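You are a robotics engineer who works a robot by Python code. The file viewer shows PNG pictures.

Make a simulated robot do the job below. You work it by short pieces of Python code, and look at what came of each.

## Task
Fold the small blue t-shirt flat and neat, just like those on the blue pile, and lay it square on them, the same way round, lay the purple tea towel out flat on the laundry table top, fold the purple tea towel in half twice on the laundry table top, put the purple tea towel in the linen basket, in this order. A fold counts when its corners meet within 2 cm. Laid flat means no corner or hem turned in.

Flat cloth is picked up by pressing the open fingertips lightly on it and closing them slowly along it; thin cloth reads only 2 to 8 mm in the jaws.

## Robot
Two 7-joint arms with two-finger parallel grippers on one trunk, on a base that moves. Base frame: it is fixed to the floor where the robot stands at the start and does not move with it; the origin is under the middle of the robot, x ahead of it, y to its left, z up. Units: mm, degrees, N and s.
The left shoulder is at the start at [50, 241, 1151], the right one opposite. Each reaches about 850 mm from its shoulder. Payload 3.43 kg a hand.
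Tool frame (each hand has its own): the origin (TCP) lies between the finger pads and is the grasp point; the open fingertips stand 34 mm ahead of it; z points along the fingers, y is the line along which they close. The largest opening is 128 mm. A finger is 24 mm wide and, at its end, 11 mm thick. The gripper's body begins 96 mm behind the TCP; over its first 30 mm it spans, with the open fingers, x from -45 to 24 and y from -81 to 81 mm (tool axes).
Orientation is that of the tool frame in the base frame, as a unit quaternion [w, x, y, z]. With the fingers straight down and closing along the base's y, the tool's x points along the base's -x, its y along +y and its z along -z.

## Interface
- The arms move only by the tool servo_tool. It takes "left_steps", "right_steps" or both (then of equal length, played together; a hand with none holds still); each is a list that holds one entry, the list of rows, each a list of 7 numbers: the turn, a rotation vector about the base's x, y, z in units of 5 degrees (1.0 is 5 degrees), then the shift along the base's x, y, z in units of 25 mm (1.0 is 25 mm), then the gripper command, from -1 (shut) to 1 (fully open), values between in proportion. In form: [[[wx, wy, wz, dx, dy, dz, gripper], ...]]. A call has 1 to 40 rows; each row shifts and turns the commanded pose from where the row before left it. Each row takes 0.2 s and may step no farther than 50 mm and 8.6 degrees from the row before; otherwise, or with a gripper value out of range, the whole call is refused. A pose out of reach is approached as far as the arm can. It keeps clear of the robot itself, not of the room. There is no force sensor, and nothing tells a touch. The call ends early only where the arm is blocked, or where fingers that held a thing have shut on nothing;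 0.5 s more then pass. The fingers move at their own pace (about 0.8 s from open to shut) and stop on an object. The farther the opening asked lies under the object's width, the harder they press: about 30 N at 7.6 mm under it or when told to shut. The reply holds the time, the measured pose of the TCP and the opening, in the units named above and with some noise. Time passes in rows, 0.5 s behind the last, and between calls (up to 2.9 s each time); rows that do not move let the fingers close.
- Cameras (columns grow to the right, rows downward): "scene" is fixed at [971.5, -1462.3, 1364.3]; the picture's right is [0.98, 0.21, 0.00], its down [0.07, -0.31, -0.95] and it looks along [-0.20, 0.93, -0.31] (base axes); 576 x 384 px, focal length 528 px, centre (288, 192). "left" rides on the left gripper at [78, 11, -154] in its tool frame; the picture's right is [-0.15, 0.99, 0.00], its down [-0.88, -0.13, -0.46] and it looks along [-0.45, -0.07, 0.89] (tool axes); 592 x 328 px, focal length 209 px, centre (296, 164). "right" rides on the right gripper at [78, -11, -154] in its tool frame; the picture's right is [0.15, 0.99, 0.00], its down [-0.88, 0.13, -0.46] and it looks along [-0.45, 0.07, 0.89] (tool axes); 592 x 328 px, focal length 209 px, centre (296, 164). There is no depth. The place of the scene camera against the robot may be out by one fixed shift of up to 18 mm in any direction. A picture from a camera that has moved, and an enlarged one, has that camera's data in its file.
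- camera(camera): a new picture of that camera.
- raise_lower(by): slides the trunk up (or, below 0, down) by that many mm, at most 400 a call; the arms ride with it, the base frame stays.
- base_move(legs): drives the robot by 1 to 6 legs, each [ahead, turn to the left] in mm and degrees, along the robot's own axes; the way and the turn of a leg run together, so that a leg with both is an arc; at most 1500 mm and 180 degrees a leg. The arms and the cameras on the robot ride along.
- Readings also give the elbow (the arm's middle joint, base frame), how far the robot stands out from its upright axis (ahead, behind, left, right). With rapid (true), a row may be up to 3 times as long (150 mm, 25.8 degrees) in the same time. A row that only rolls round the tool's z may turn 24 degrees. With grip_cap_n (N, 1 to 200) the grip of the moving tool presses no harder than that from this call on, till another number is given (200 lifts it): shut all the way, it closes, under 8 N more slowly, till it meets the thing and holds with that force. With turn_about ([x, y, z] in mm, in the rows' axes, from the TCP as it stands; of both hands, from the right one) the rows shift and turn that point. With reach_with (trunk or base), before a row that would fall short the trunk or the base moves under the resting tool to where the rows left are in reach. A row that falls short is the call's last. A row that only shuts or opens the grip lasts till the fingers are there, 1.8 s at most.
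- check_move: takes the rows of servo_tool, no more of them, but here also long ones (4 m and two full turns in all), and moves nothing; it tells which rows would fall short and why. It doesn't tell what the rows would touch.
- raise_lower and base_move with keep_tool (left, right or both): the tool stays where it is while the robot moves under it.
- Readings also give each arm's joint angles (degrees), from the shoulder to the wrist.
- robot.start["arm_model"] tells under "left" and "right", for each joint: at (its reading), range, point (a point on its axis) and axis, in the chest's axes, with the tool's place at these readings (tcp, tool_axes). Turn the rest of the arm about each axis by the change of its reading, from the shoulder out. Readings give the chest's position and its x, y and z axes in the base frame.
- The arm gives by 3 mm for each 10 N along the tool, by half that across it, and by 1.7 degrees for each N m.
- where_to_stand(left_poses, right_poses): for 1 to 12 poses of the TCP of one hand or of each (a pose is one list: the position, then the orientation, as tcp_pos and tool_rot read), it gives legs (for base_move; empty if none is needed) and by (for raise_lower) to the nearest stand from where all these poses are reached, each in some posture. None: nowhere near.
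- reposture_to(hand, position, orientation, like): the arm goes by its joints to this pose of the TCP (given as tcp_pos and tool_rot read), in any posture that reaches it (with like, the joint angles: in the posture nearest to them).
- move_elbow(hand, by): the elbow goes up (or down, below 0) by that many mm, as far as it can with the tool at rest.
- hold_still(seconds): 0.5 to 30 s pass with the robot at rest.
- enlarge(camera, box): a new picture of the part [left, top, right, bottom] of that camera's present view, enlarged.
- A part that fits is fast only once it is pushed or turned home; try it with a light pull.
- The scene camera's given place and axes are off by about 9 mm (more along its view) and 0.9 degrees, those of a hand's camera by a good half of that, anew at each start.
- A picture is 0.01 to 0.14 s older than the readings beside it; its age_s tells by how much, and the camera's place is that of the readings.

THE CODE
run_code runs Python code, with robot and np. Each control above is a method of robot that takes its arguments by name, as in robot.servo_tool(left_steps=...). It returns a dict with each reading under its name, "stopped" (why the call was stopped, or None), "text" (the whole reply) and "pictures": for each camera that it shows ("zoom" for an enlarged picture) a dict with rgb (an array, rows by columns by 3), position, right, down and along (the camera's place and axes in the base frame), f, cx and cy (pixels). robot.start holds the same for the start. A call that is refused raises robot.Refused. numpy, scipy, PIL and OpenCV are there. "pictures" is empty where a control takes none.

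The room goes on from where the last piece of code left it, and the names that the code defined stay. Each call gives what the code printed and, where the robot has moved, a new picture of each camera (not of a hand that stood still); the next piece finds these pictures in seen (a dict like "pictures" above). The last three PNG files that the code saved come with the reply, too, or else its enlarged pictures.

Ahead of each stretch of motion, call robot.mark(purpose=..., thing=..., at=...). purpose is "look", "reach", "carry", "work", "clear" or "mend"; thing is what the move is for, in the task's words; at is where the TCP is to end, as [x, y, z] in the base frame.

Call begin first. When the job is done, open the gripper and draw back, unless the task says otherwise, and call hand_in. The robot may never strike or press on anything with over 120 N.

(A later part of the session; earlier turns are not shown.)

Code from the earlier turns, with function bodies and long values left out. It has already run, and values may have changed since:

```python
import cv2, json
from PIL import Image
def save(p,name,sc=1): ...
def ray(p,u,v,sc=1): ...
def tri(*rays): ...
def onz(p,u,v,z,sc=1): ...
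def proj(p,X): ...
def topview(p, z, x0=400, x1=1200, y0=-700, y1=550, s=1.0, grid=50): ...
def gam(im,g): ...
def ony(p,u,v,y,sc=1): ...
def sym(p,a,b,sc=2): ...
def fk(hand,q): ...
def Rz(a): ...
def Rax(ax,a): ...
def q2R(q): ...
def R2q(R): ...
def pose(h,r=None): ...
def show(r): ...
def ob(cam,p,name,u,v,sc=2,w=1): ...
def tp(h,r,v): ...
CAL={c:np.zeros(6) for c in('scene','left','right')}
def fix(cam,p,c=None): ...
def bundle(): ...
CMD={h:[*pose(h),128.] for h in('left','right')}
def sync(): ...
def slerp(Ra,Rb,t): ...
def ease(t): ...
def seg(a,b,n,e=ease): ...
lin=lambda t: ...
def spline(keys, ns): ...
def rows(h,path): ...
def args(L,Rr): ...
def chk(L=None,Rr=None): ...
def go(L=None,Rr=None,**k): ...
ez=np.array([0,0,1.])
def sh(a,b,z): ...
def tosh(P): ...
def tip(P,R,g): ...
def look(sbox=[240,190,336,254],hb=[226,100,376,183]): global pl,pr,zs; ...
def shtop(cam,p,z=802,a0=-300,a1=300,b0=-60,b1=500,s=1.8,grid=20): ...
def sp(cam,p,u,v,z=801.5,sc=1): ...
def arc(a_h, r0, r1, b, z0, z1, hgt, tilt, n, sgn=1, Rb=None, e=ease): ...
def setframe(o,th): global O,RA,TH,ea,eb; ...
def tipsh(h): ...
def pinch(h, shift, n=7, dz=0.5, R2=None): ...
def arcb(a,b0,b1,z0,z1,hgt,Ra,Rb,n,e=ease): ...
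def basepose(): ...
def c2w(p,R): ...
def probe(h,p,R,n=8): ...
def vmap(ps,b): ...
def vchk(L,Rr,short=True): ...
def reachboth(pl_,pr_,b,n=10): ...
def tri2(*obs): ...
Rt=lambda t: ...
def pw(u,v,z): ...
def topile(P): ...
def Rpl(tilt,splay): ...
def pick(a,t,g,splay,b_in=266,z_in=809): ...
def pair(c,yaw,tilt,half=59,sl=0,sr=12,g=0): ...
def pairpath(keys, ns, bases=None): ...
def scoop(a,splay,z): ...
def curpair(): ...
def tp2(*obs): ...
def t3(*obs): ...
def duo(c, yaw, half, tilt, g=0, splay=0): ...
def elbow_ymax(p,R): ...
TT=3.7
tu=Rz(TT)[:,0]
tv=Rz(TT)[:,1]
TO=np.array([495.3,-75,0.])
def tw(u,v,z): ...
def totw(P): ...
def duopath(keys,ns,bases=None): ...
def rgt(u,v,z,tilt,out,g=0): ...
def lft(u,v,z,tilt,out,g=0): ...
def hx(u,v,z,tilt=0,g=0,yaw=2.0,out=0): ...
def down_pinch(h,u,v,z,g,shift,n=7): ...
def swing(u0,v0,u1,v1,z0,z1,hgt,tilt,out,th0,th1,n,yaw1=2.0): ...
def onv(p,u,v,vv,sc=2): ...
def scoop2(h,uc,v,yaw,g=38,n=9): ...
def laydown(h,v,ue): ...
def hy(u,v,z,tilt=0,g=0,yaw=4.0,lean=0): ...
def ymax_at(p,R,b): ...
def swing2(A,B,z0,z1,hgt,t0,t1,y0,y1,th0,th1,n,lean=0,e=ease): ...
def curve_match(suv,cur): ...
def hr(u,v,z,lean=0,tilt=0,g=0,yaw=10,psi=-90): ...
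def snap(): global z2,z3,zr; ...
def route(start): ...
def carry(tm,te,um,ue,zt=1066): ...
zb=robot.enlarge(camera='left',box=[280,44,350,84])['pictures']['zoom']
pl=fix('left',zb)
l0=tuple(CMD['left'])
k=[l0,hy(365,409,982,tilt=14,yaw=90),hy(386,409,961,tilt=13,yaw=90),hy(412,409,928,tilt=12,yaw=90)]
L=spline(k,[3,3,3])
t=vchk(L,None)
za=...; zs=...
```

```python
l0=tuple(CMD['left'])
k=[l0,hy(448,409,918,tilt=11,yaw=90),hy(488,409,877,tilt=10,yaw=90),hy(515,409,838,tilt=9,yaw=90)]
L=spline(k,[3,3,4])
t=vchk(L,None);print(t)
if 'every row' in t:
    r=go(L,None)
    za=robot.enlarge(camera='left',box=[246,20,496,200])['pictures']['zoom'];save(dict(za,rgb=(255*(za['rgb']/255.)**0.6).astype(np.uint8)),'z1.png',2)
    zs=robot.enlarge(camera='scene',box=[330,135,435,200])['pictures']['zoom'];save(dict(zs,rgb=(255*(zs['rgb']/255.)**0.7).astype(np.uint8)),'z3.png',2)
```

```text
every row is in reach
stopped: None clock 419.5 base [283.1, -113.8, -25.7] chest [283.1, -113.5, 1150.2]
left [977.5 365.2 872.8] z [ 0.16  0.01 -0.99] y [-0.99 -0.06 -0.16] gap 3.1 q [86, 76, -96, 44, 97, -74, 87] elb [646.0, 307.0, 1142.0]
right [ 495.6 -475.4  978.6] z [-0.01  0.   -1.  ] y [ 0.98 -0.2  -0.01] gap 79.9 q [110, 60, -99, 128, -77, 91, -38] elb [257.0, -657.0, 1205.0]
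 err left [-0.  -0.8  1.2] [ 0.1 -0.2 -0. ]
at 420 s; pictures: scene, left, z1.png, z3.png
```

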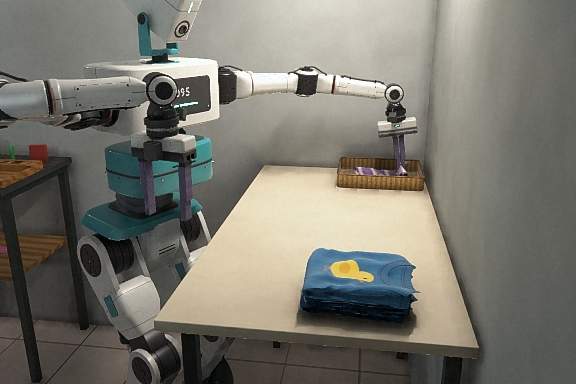

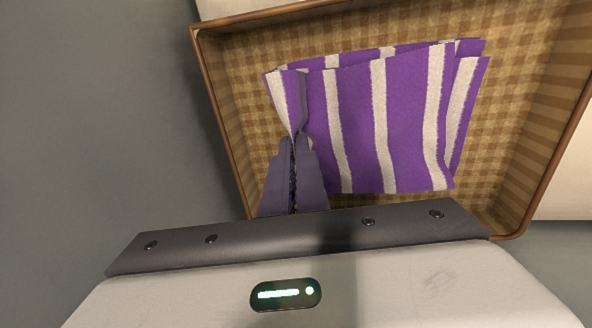

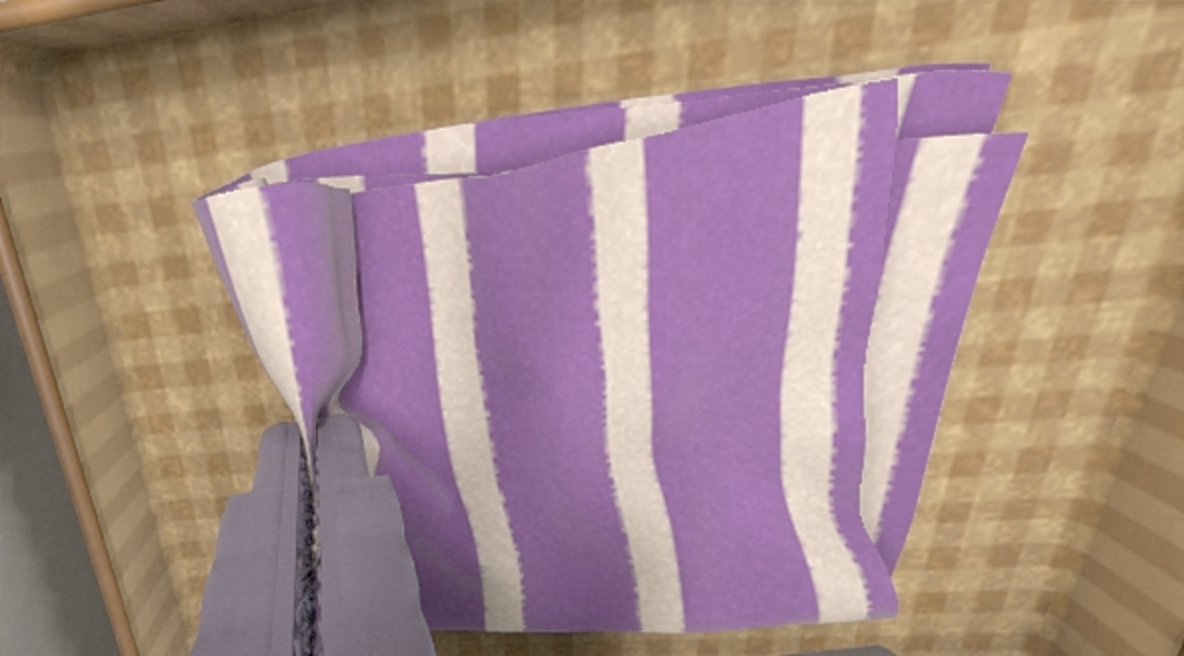

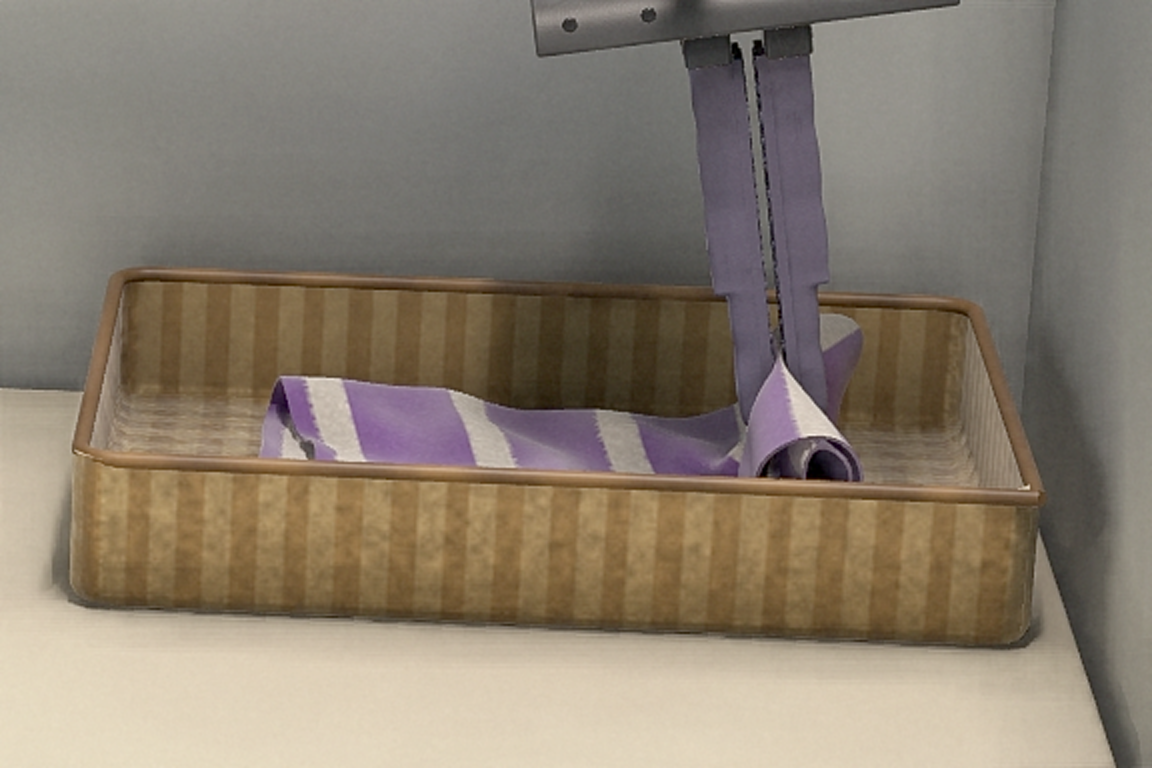

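```python
l0=tuple(CMD['left'])
k=[l0,hy(521,409,816,tilt=7,yaw=90),hy(525,409,817,tilt=7,g=12,yaw=90),hy(532,409,820,tilt=7,g=26,yaw=90),hy(537,409,850,tilt=8,g=30,yaw=90),hy(500,409,885,tilt=6,g=45,yaw=90),hy(410,420,875,tilt=0,g=60,yaw=90)]
L=spline(k,[3,2,2,3,3,4])
t=vchk(L,None);print(t,[elbow_ymax(x[0],x[1]) for x in k])
if 'every row' in t:
    robot.mark(purpose='clear',thing='purple tea towel',at=L[-1][0].round().tolist())
    r=go(L,None)
    za=robot.enlarge(camera='left',box=[146,30,396,200])['pictures']['zoom'];save(dict(za,rgb=(255*(za['rgb']/255.)**0.6).astype(np.uint8)),'z1.png',2)
    zs=robot.enlarge(camera='scene',box=[330,135,435,200])['pictures']['zoom'];save(dict(zs,rgb=(255*(zs['rgb']/255.)**0.7).astype(np.uint8)),'z3.png',2)
```

```text
every row is in reach [310, 287, 281, 267, 272, 313, 358]
stopped: None clock 423.4 base [283.0, -113.8, -25.7] chest [283.0, -113.6, 1150.2]
left [877.3 370.  910.4] z [-0.  0. -1.] y [-1.   -0.06  0.  ] gap 59.9 q [93, 91, -93, 67, 90, -90, 95] elb [577.0, 357.0, 1150.0]
right [ 495.5 -475.5  978.5] z [-0.01  0.   -1.  ] y [ 0.98 -0.2  -0.01] gap 79.9 q [110, 60, -99, 128, -77, 91, -38] elb [257.0, -657.0, 1205.0]
 err left [-0.  -0.6  1.4] [0.2 0.1 0. ]
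at 423 s; pictures: scene, left, z1.png, z3.png
```

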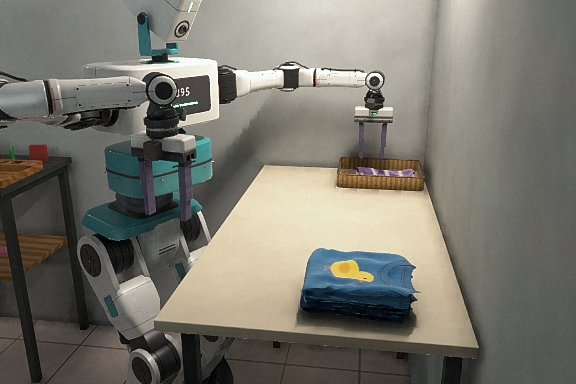

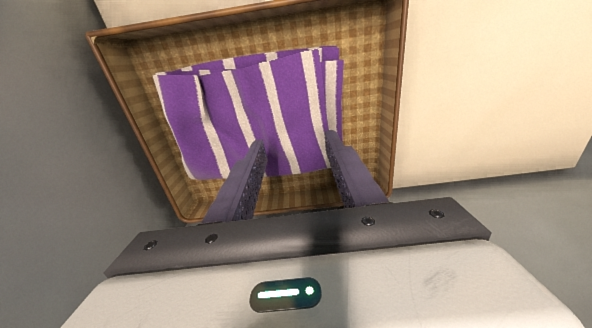

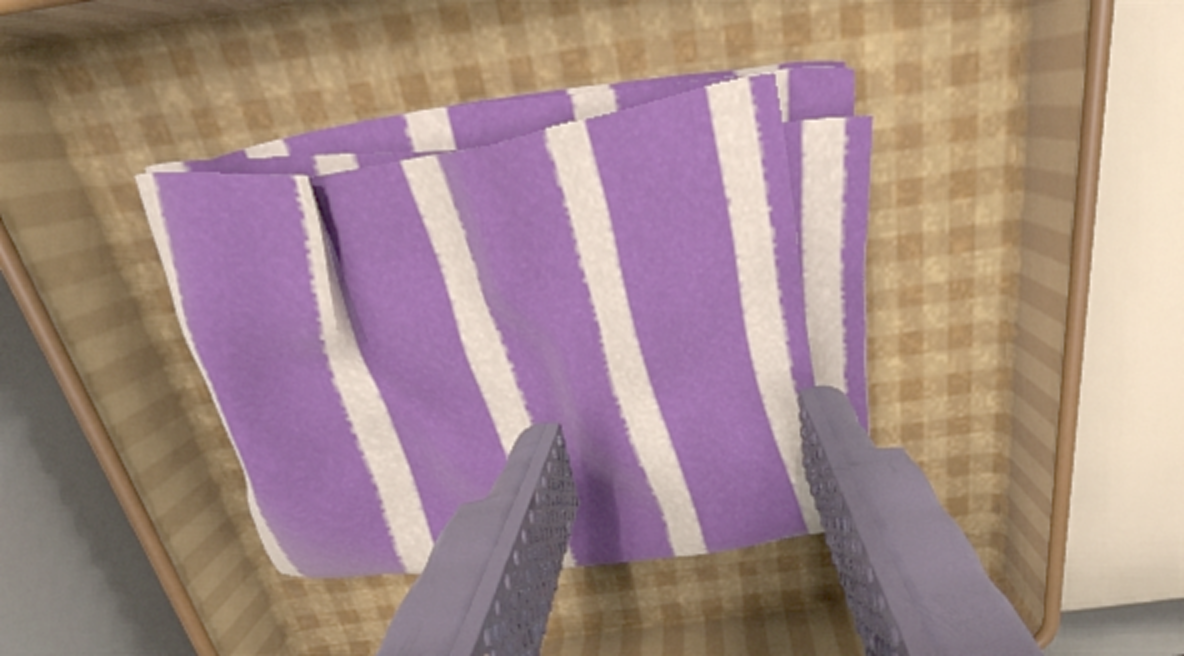

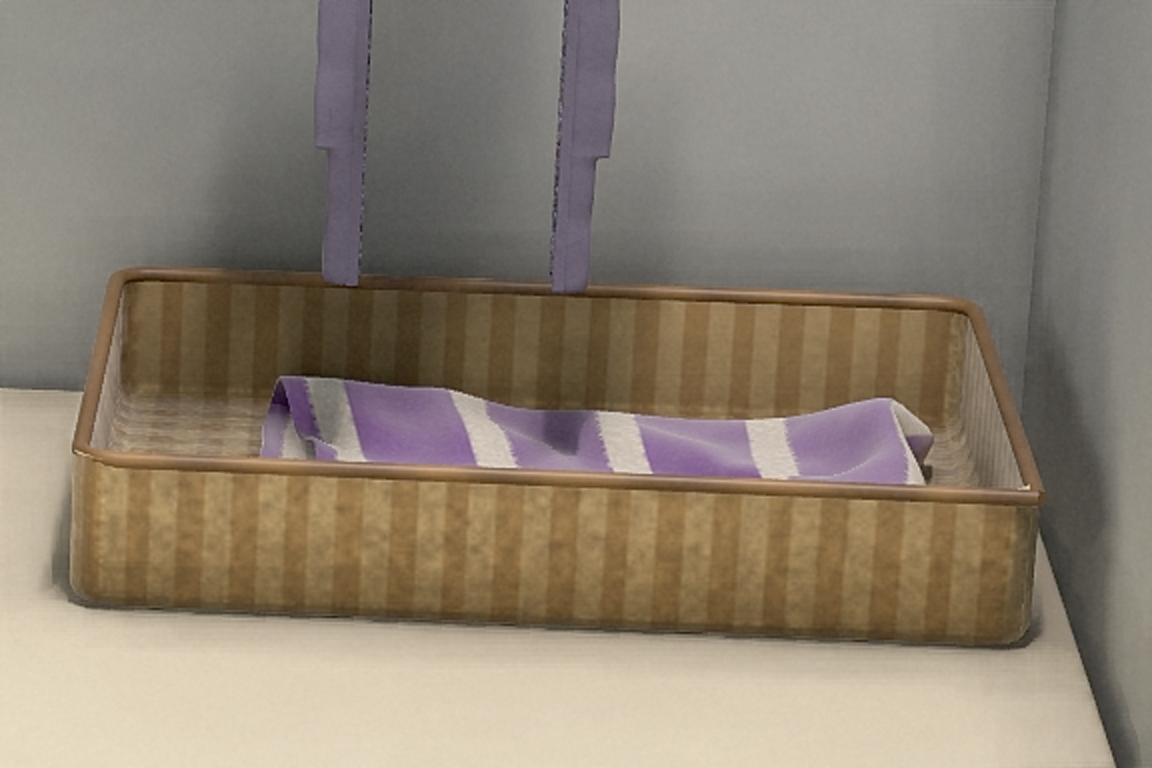

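```python
def tv_(p,z,u0=300,u1=590,v0=300,v1=520,s=4):
    us=u0+np.arange(int((u1-u0)*s))/s; vs=v1-np.arange(int((v1-v0)*s))/s
    U,V=np.meshgrid(us,vs)
    P=TO[None,None,:]+U[...,None]*tu+V[...,None]*tv+z*ez
    uv=proj(p,P).astype(np.float32)-0.5
    im=cv2.remap(p['rgb'],uv[...,0],uv[...,1],cv2.INTER_CUBIC)
    im=(255*(im/255.)**0.6).astype(np.uint8);ov=im.copy()
    for u in range(u0,u1,20):
        c=int((u-u0)*s);cv2.line(ov,(c,0),(c,im.shape[0]),(255,255,255),1);cv2.putText(ov,str(u),(c+2,12),0,0.45,(255,0,0),1)
    for v in range(v0,v1,20):
        r_=int((v1-v)*s);cv2.line(ov,(0,r_),(im.shape[1],r_),(255,255,255),1);cv2.putText(ov,str(v),(2,r_-2),0,0.45,(255,0,0),1)
    return cv2.addWeighted(im,0.6,ov,0.4,0)
pl=fix('left',za)
save(tv_(pl,807),'z1.png')
for nm,u,v,z in [('L1',845,62,802),('L2',853,69,806),('L3',873,117,807),('L4',775,74,808),('pleat',312,177,820),('fold open',137,175,818)]: print(nm,totw(onz(pl,u,v,z,2)))
zb=robot.enlarge(camera='left',box=[150,40,270,110])['pictures']['zoom'];save(dict(zb,rgb=(255*(zb['rgb']/255.)**0.55).astype(np.uint8)),'z2.png',2)
zc=robot.enlarge(camera='scene',box=[345,158,381,182])['pictures']['zoom'];save(dict(zc,rgb=(255*(zc['rgb']/255.)**0.6).astype(np.uint8)),'z3.png',2)
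```

```text
L1 [348.5 335.5 802. ]
L2 [347.  337.6 806. ]
L3 [342.  350.9 807. ]
L4 [369.7 335.9 808. ]
pleat [505.3 344.  820. ]
fold open [555.5 336.8 818. ]
at 423 s; pictures: z1.png, z2.png, z3.png
```

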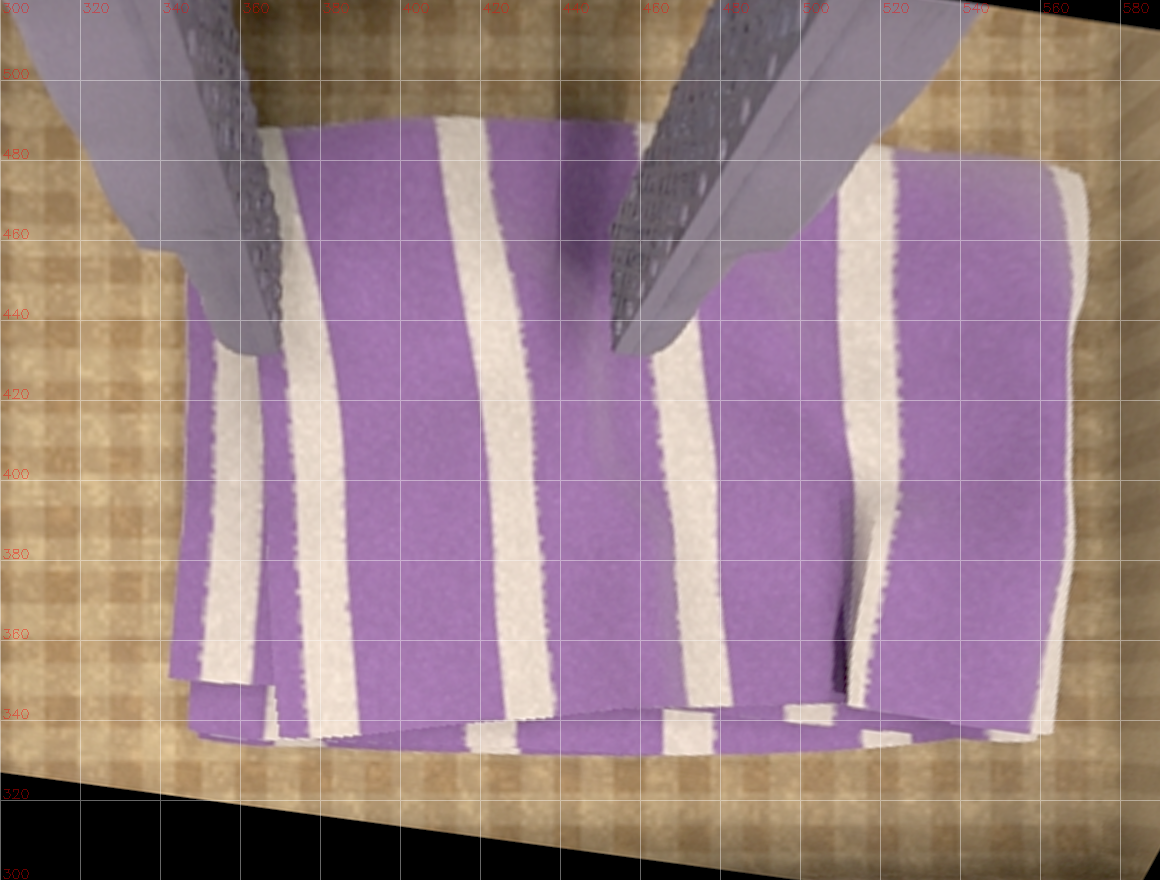

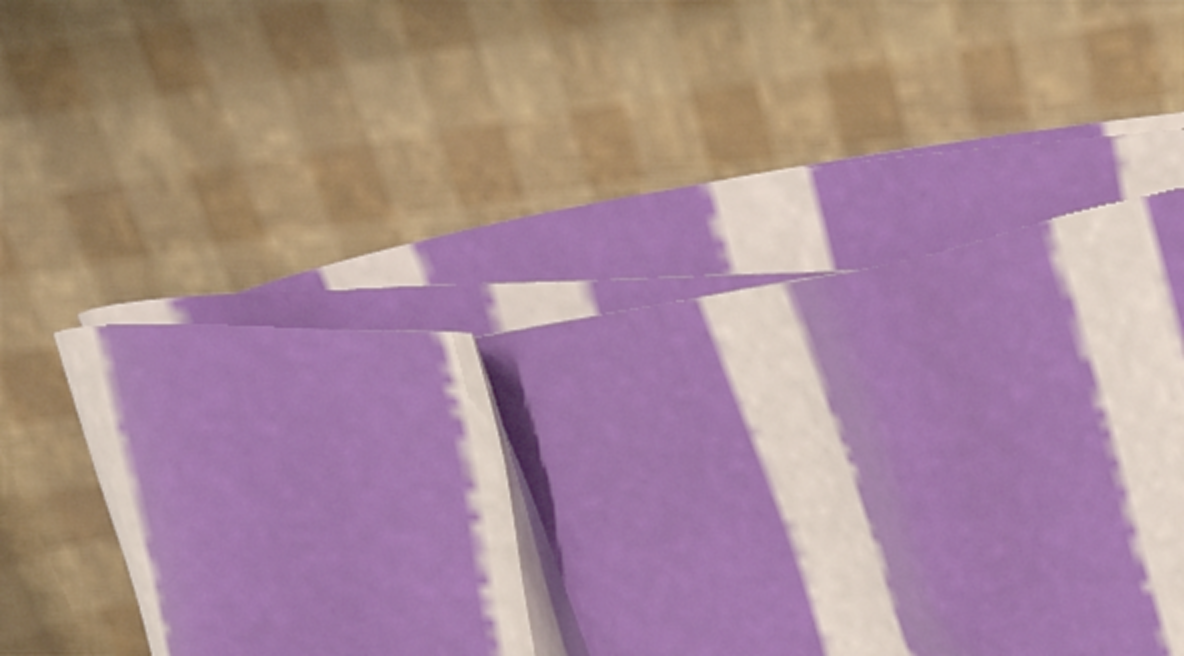

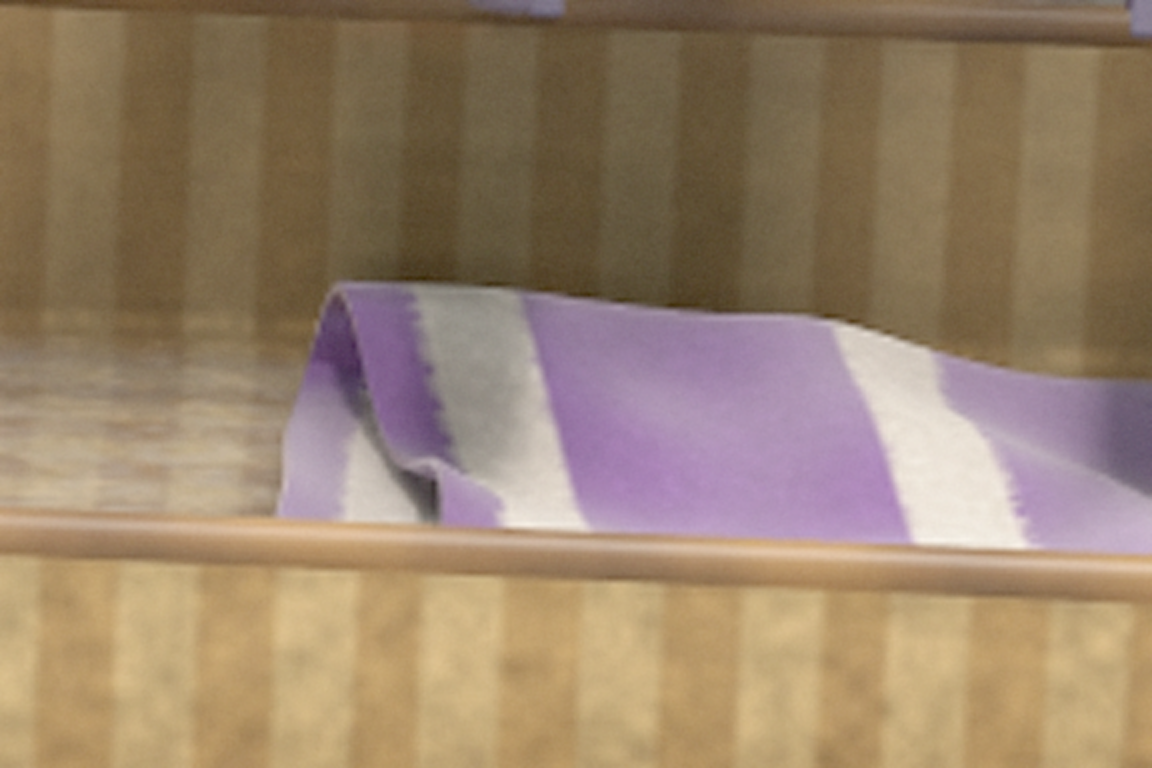

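```python
r=robot.camera(camera='left')
pl=r['pictures']['left']
print(r['text'][:1500])
save(pl,'l0.png',2)
```

```text
taken
at 423 s; pictures: l0.png
```

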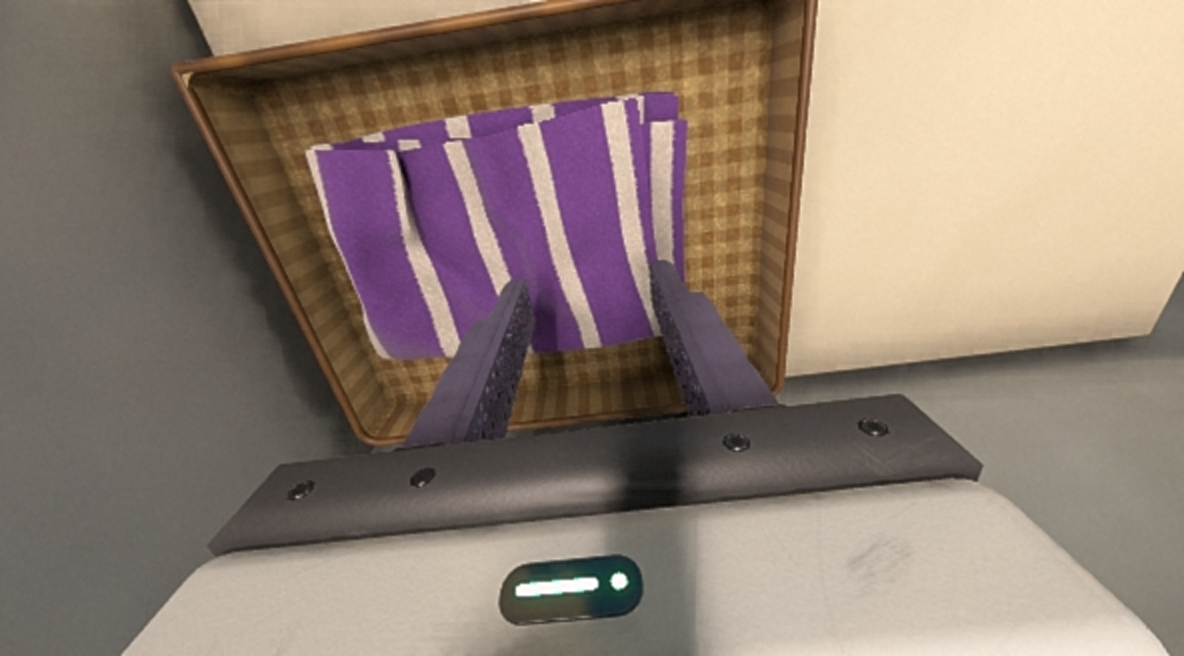

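```python
r=robot.enlarge(camera='left',box=[140,30,360,190]); z1=r['pictures']['zoom']; save(z1,'z1.png',2)
print(z1['rgb'].shape,z1['f'])
im=tv_(fix('left',z1),807); Image.fromarray(im).save('tv.png')
r=robot.camera(camera='scene'); ps=r['pictures']['scene']
print(proj(fix('scene',ps),tw(450,400,810)) if 'scene' in CAL else proj(ps,tw(450,400,810)))
save(ps,'s.png',2)
print(TO,tu,tv,TT)
```

```text
(328, 592, 3) 428.2
[382.33604069 177.79268306]
[495.3 -75.    0. ] [0.99791562 0.06453231 0.        ] [-0.06453231  0.99791562  0.        ] 3.7
at 423 s; pictures: z1.png, tv.png, s.png
```

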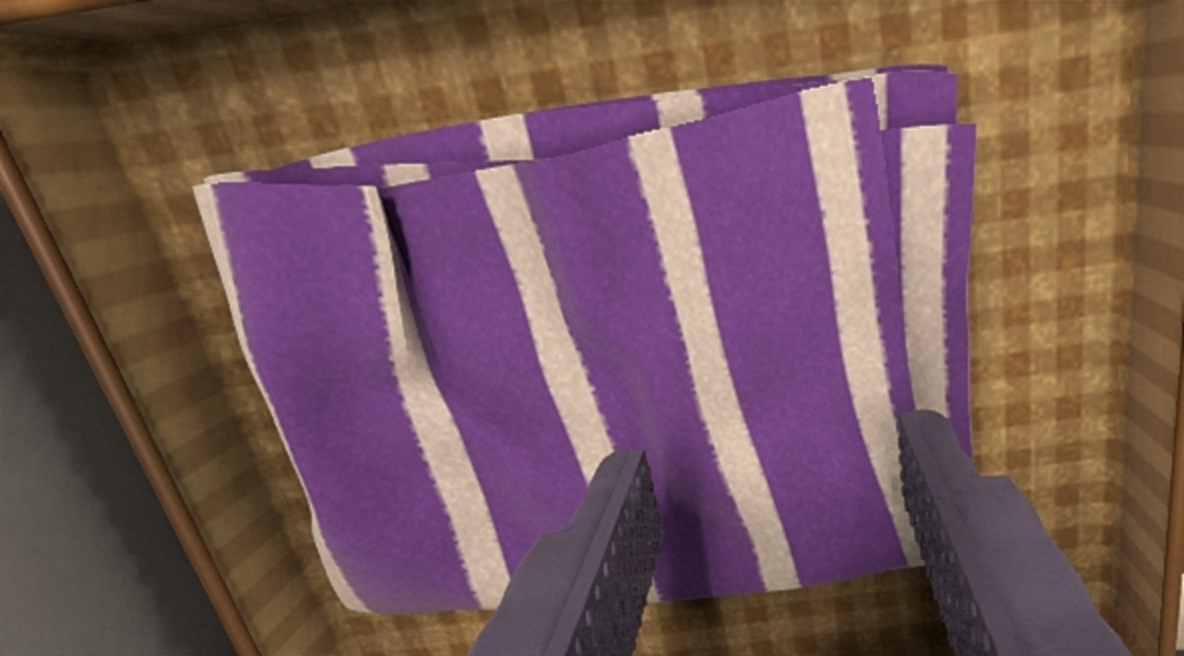

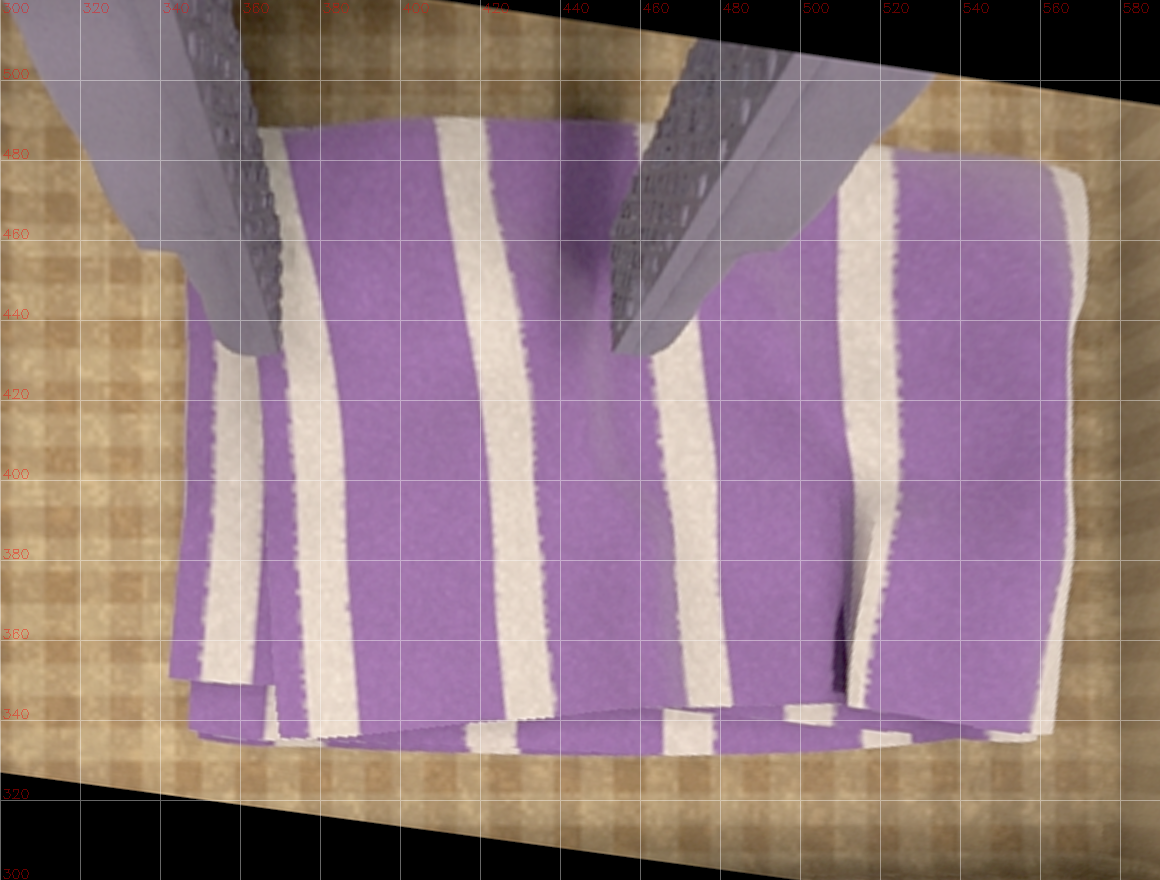

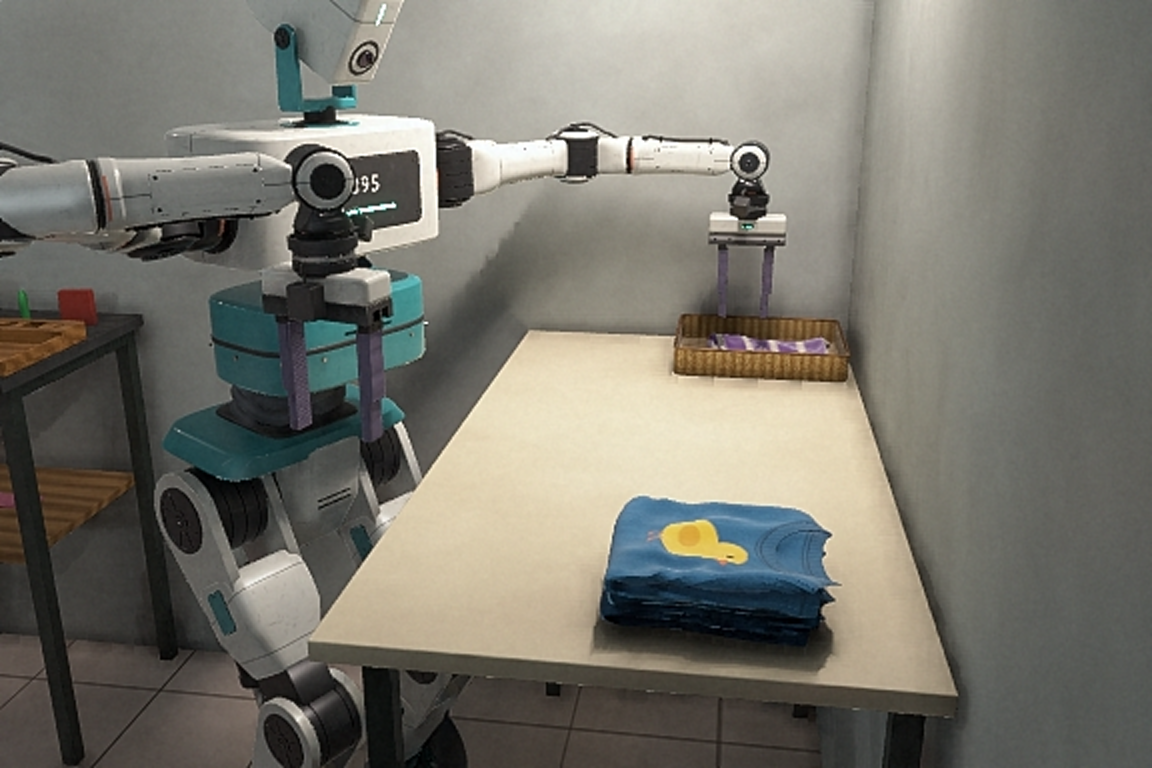

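```python
print(CMD['left'][0],CMD['left'][2])
pin=532.;V=359.;g0=103.;Z=803.7
A=[tuple(CMD['left']),hy(pin-g0/2-6,V+6,845,g=g0,yaw=90),hy(pin-g0/2,V,816,g=g0,yaw=90)]
L=spline(A,[5,3])
L+=seg(L[-1],hy(pin-g0/2,V,Z,g=g0,yaw=90),4)
L+=[L[-1]]
print(vchk(L,None),[elbow_ymax(p,R) for p,R,g in L[::3]])
for p,R,g in L: print(totw(p+34*R[:,2]),round(g))
```

```text
[877.34183403 370.58280606 909.        ] 60.0
every row is in reach [347, 316, 304, 301, 300]
[428.8 404.2 870.7] 69
[445.3 390.2 865.4] 77
[458.9 378.7 859.2] 86
[468.9 370.1 852.4] 94
[474.5 365.  845. ] 103
[477.5 362.  836.6] 103
[479.7 359.8 826.7] 103
[480.5 359.  816. ] 103
[480.5 359.  813.5] 103
[480.5 359.  809.8] 103
[480.5 359.  806.2] 103
[480.5 359.  803.7] 103
[480.5 359.  803.7] 103
at 423 s; pictures: scene
```

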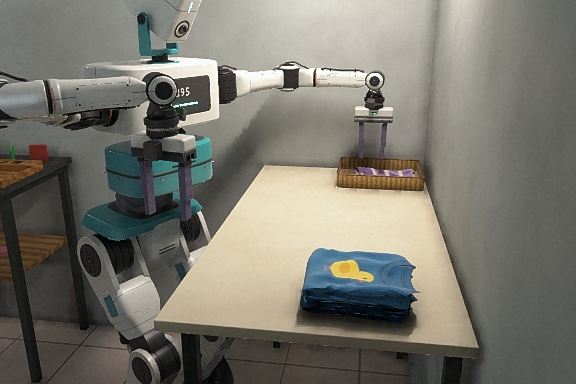

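```python
robot.mark(purpose='mend',thing='purple tea towel',at=[float(x) for x in L[-1][0]])
r=go(L,None)
r=robot.enlarge(camera='left',box=[170,60,420,220]); z2=r['pictures']['zoom']; save(z2,'z2.png',2)
p,R=pose('left');print(totw(p+34*R[:,2]))
im=tv_(fix('left',z2),807); Image.fromarray(im).save('tv.png')
```

```text
stopped: None clock 426.0 base [283.0, -113.8, -25.7] chest [281.9, -114.1, 1151.4]
left [951.7 313.3 843.3] z [ 0.01  0.   -1.  ] y [-1.   -0.07 -0.01] gap 103.0 q [84, 72, -99, 48, 99, -78, 94] elb [657.0, 296.0, 1137.0]
right [ 494.7 -475.9  978.5] z [-0.  0. -1.] y [ 0.98 -0.2  -0.  ] gap 79.9 q [110, 60, -100, 128, -77, 91, -38] elb [257.0, -656.0, 1207.0]
 err left [ 0.1 -1.   5.6] [ 0.  -0.3  0.2]
[480.7 358.  809.3]
at 426 s; pictures: scene, left, z2.png, tv.png
```

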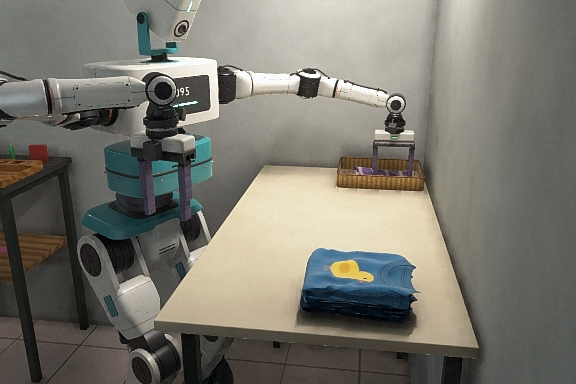

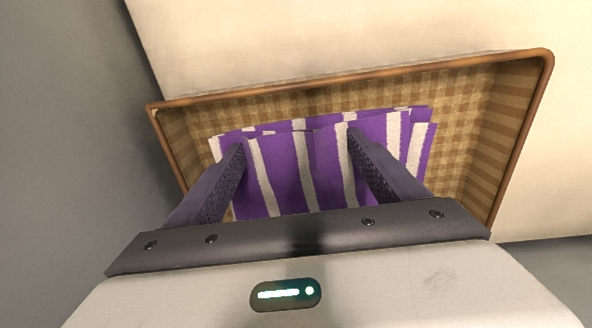

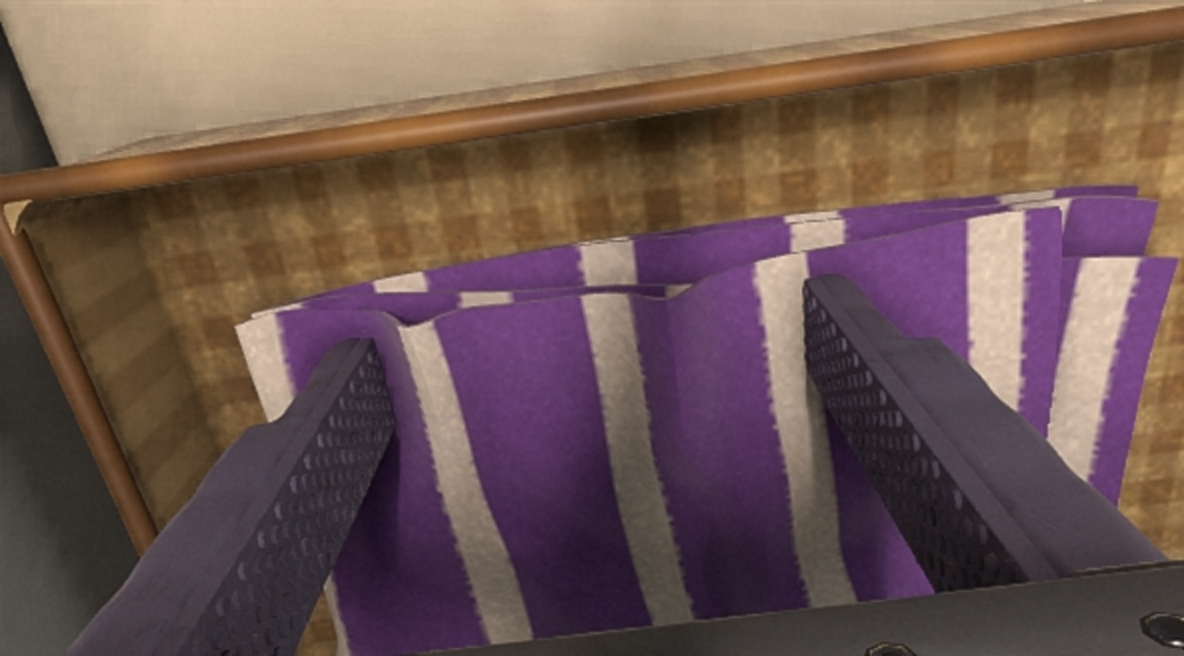

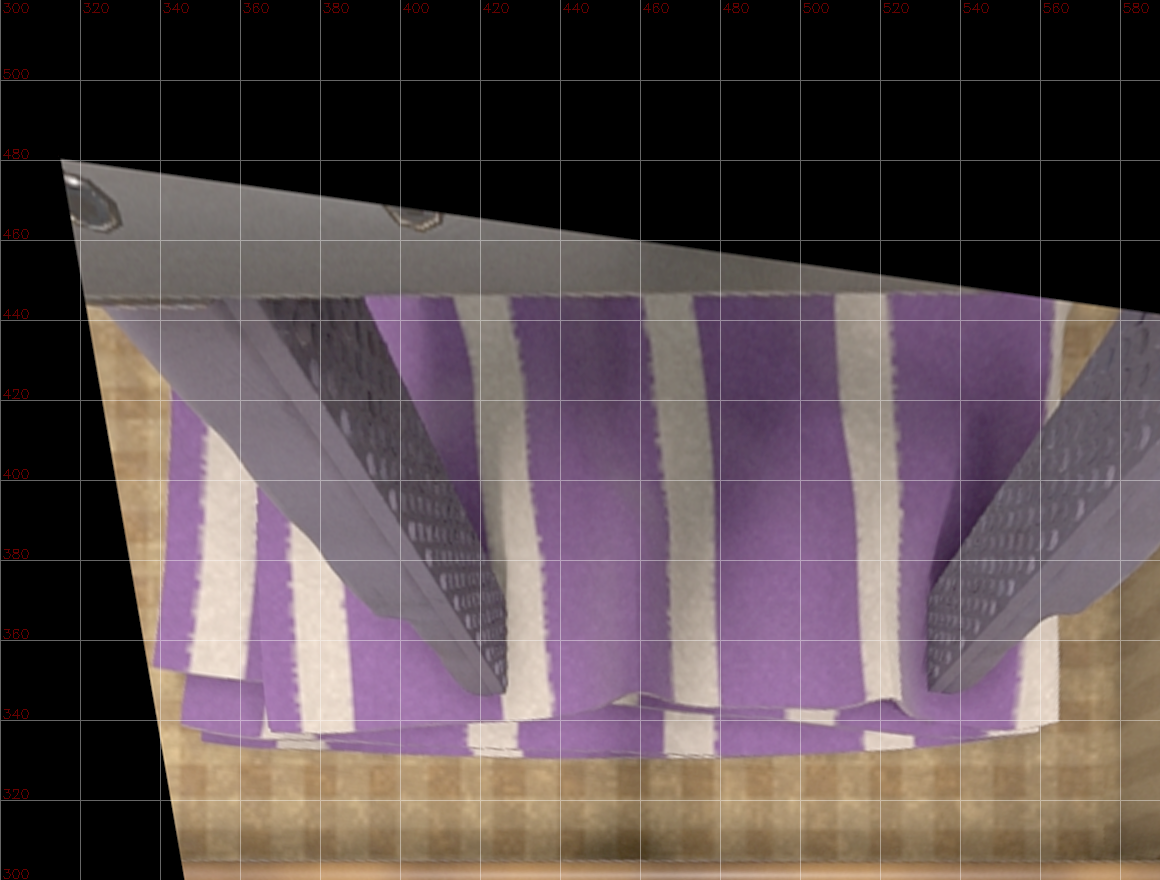

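```python
def pinstroke(pin,V,Z,g0,g1,n,side=-1,yaw=90,tilt=0):
    gs=list(np.linspace(g0,g1,n+1)[1:])+[g1,g1];out=[];gp=g0
    for g in gs:
        ge=0.3*g+0.7*gp;gp=g
        out.append(hy(pin+side*ge/2,V,Z,tilt=tilt,g=g,yaw=yaw))
    return out
Z=806.8
L=[hy(pin-g0/2,V,Z,g=g0,yaw=90)]+pinstroke(pin,V,Z,103,124,6)
print(vchk(L,None))
robot.mark(purpose='mend',thing='purple tea towel',at=[float(x) for x in L[-1][0]])
r=go(L,None)
r=robot.enlarge(camera='left',box=[180,60,460,220]); z2=r['pictures']['zoom']; save(z2,'z2.png',2)
p,R=pose('left');print(totw(p+34*R[:,2]))
im=tv_(fix('left',z2),809); Image.fromarray(im).save('tv.png')
```

```text
every row is in reach
stopped: None clock 427.9 base [283.1, -113.8, -25.7] chest [282.8, -113.7, 1151.2]
left [942.9 312.6 843.6] z [ 0.  0. -1.] y [-1.   -0.07 -0.  ] gap 123.7 q [85, 75, -99, 53, 98, -78, 96] elb [648.0, 306.0, 1139.0]
right [ 495.3 -475.7  978.5] z [-0.01  0.   -1.  ] y [ 0.98 -0.2  -0.01] gap 79.9 q [110, 60, -100, 128, -77, 91, -38] elb [257.0, -656.0, 1207.0]
 err left [ 1.7 -1.   2.8] [ 0.  -0.2  0.1]
[471.8 357.9 809.6]
at 428 s; pictures: scene, left, z2.png, tv.png
```

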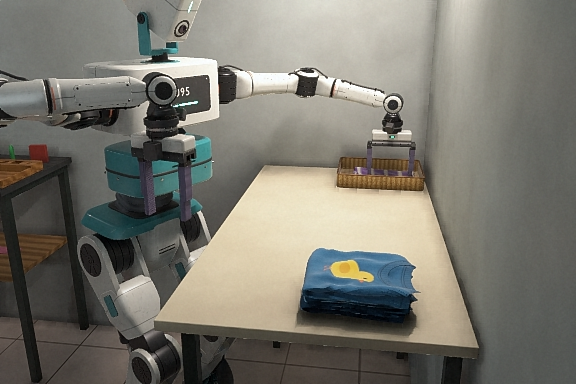

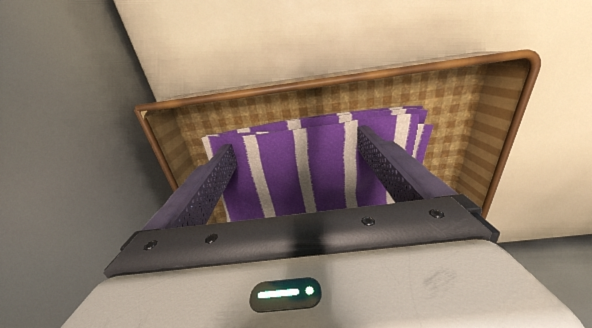

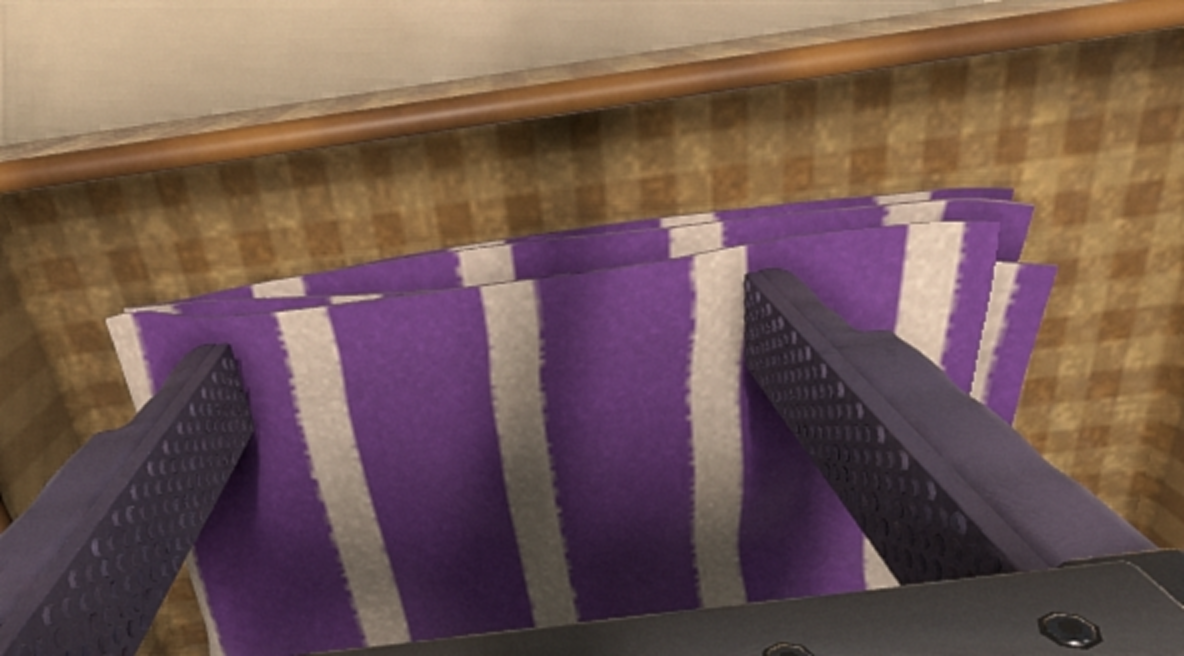

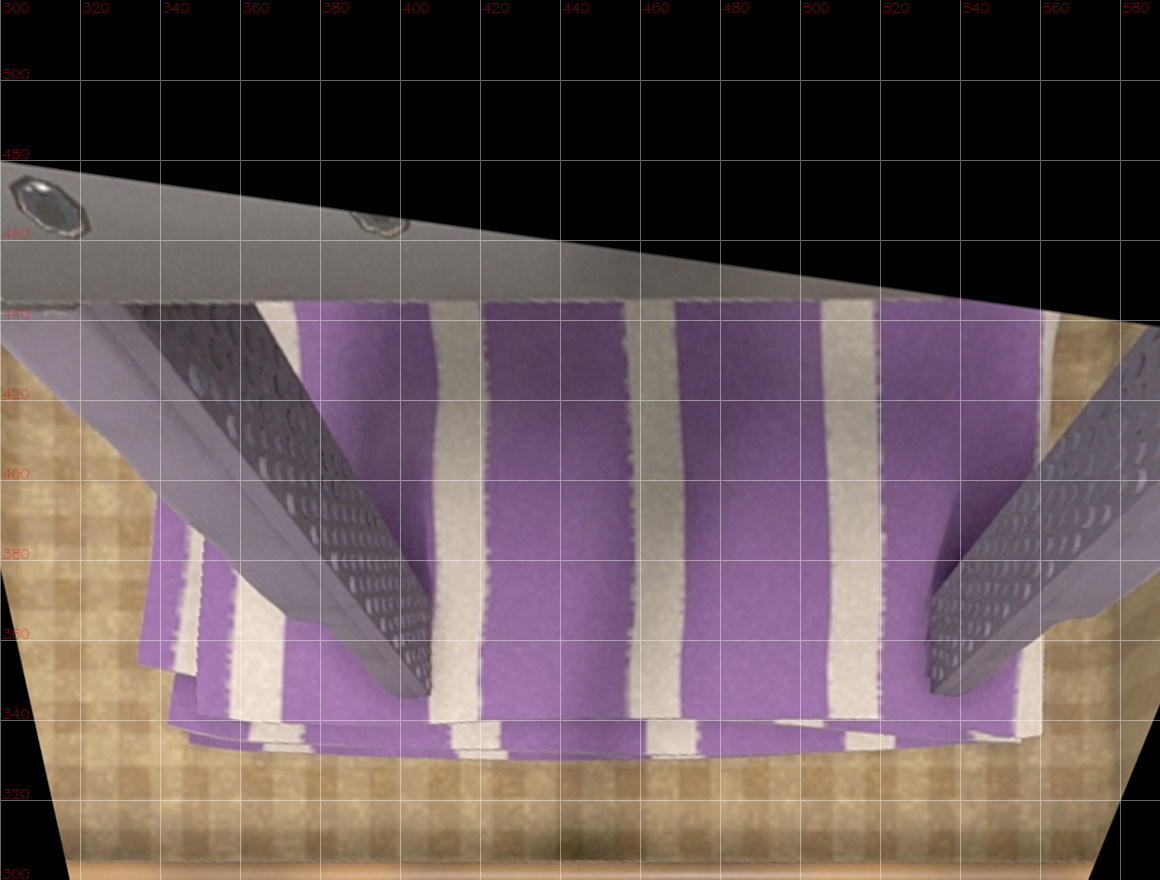

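```python
pA=z2
A=[tuple(CMD['left']),hy(469,360,822,g=124,yaw=90),hy(435,385,848,g=90,yaw=90),hy(385,410,856,g=50,yaw=90)]
L=spline(A,[3,3,5])
print(vchk(L,None),[elbow_ymax(p,R) for p,R,g in L[::3]])
robot.mark(purpose='mend',thing='purple tea towel',at=[float(x) for x in L[-1][0]])
r=go(L,None)
r=robot.enlarge(camera='left',box=[140,30,400,210]); pB=r['pictures']['zoom']; save(pB,'z2.png',2)
p,R=pose('left');print(totw(p+34*R[:,2]))
im=tv_(fix('left',pB),809); Image.fromarray(im).save('tv.png')
```

```text
every row is in reach [311, 320, 348, 364]
stopped: None clock 430.6 base [283.1, -113.8, -25.7] chest [283.3, -113.6, 1147.9]
left [853.1 358.1 891.2] z [-0.    0.01 -1.  ] y [-1.   -0.07  0.  ] gap 49.9 q [89, 96, -93, 77, 91, -86, 100] elb [554.0, 368.0, 1147.0]
right [ 495.6 -475.4  978.5] z [-0.01  0.   -1.  ] y [ 0.98 -0.2  -0.01] gap 79.9 q [111, 60, -99, 127, -76, 91, -38] elb [257.0, -656.0, 1204.9]
 err left [ 0.1 -0.9  1.2] [0.3 0.2 0.1]
[384.9 409.3 857.2]
at 431 s; pictures: scene, left, z2.png, tv.png
```

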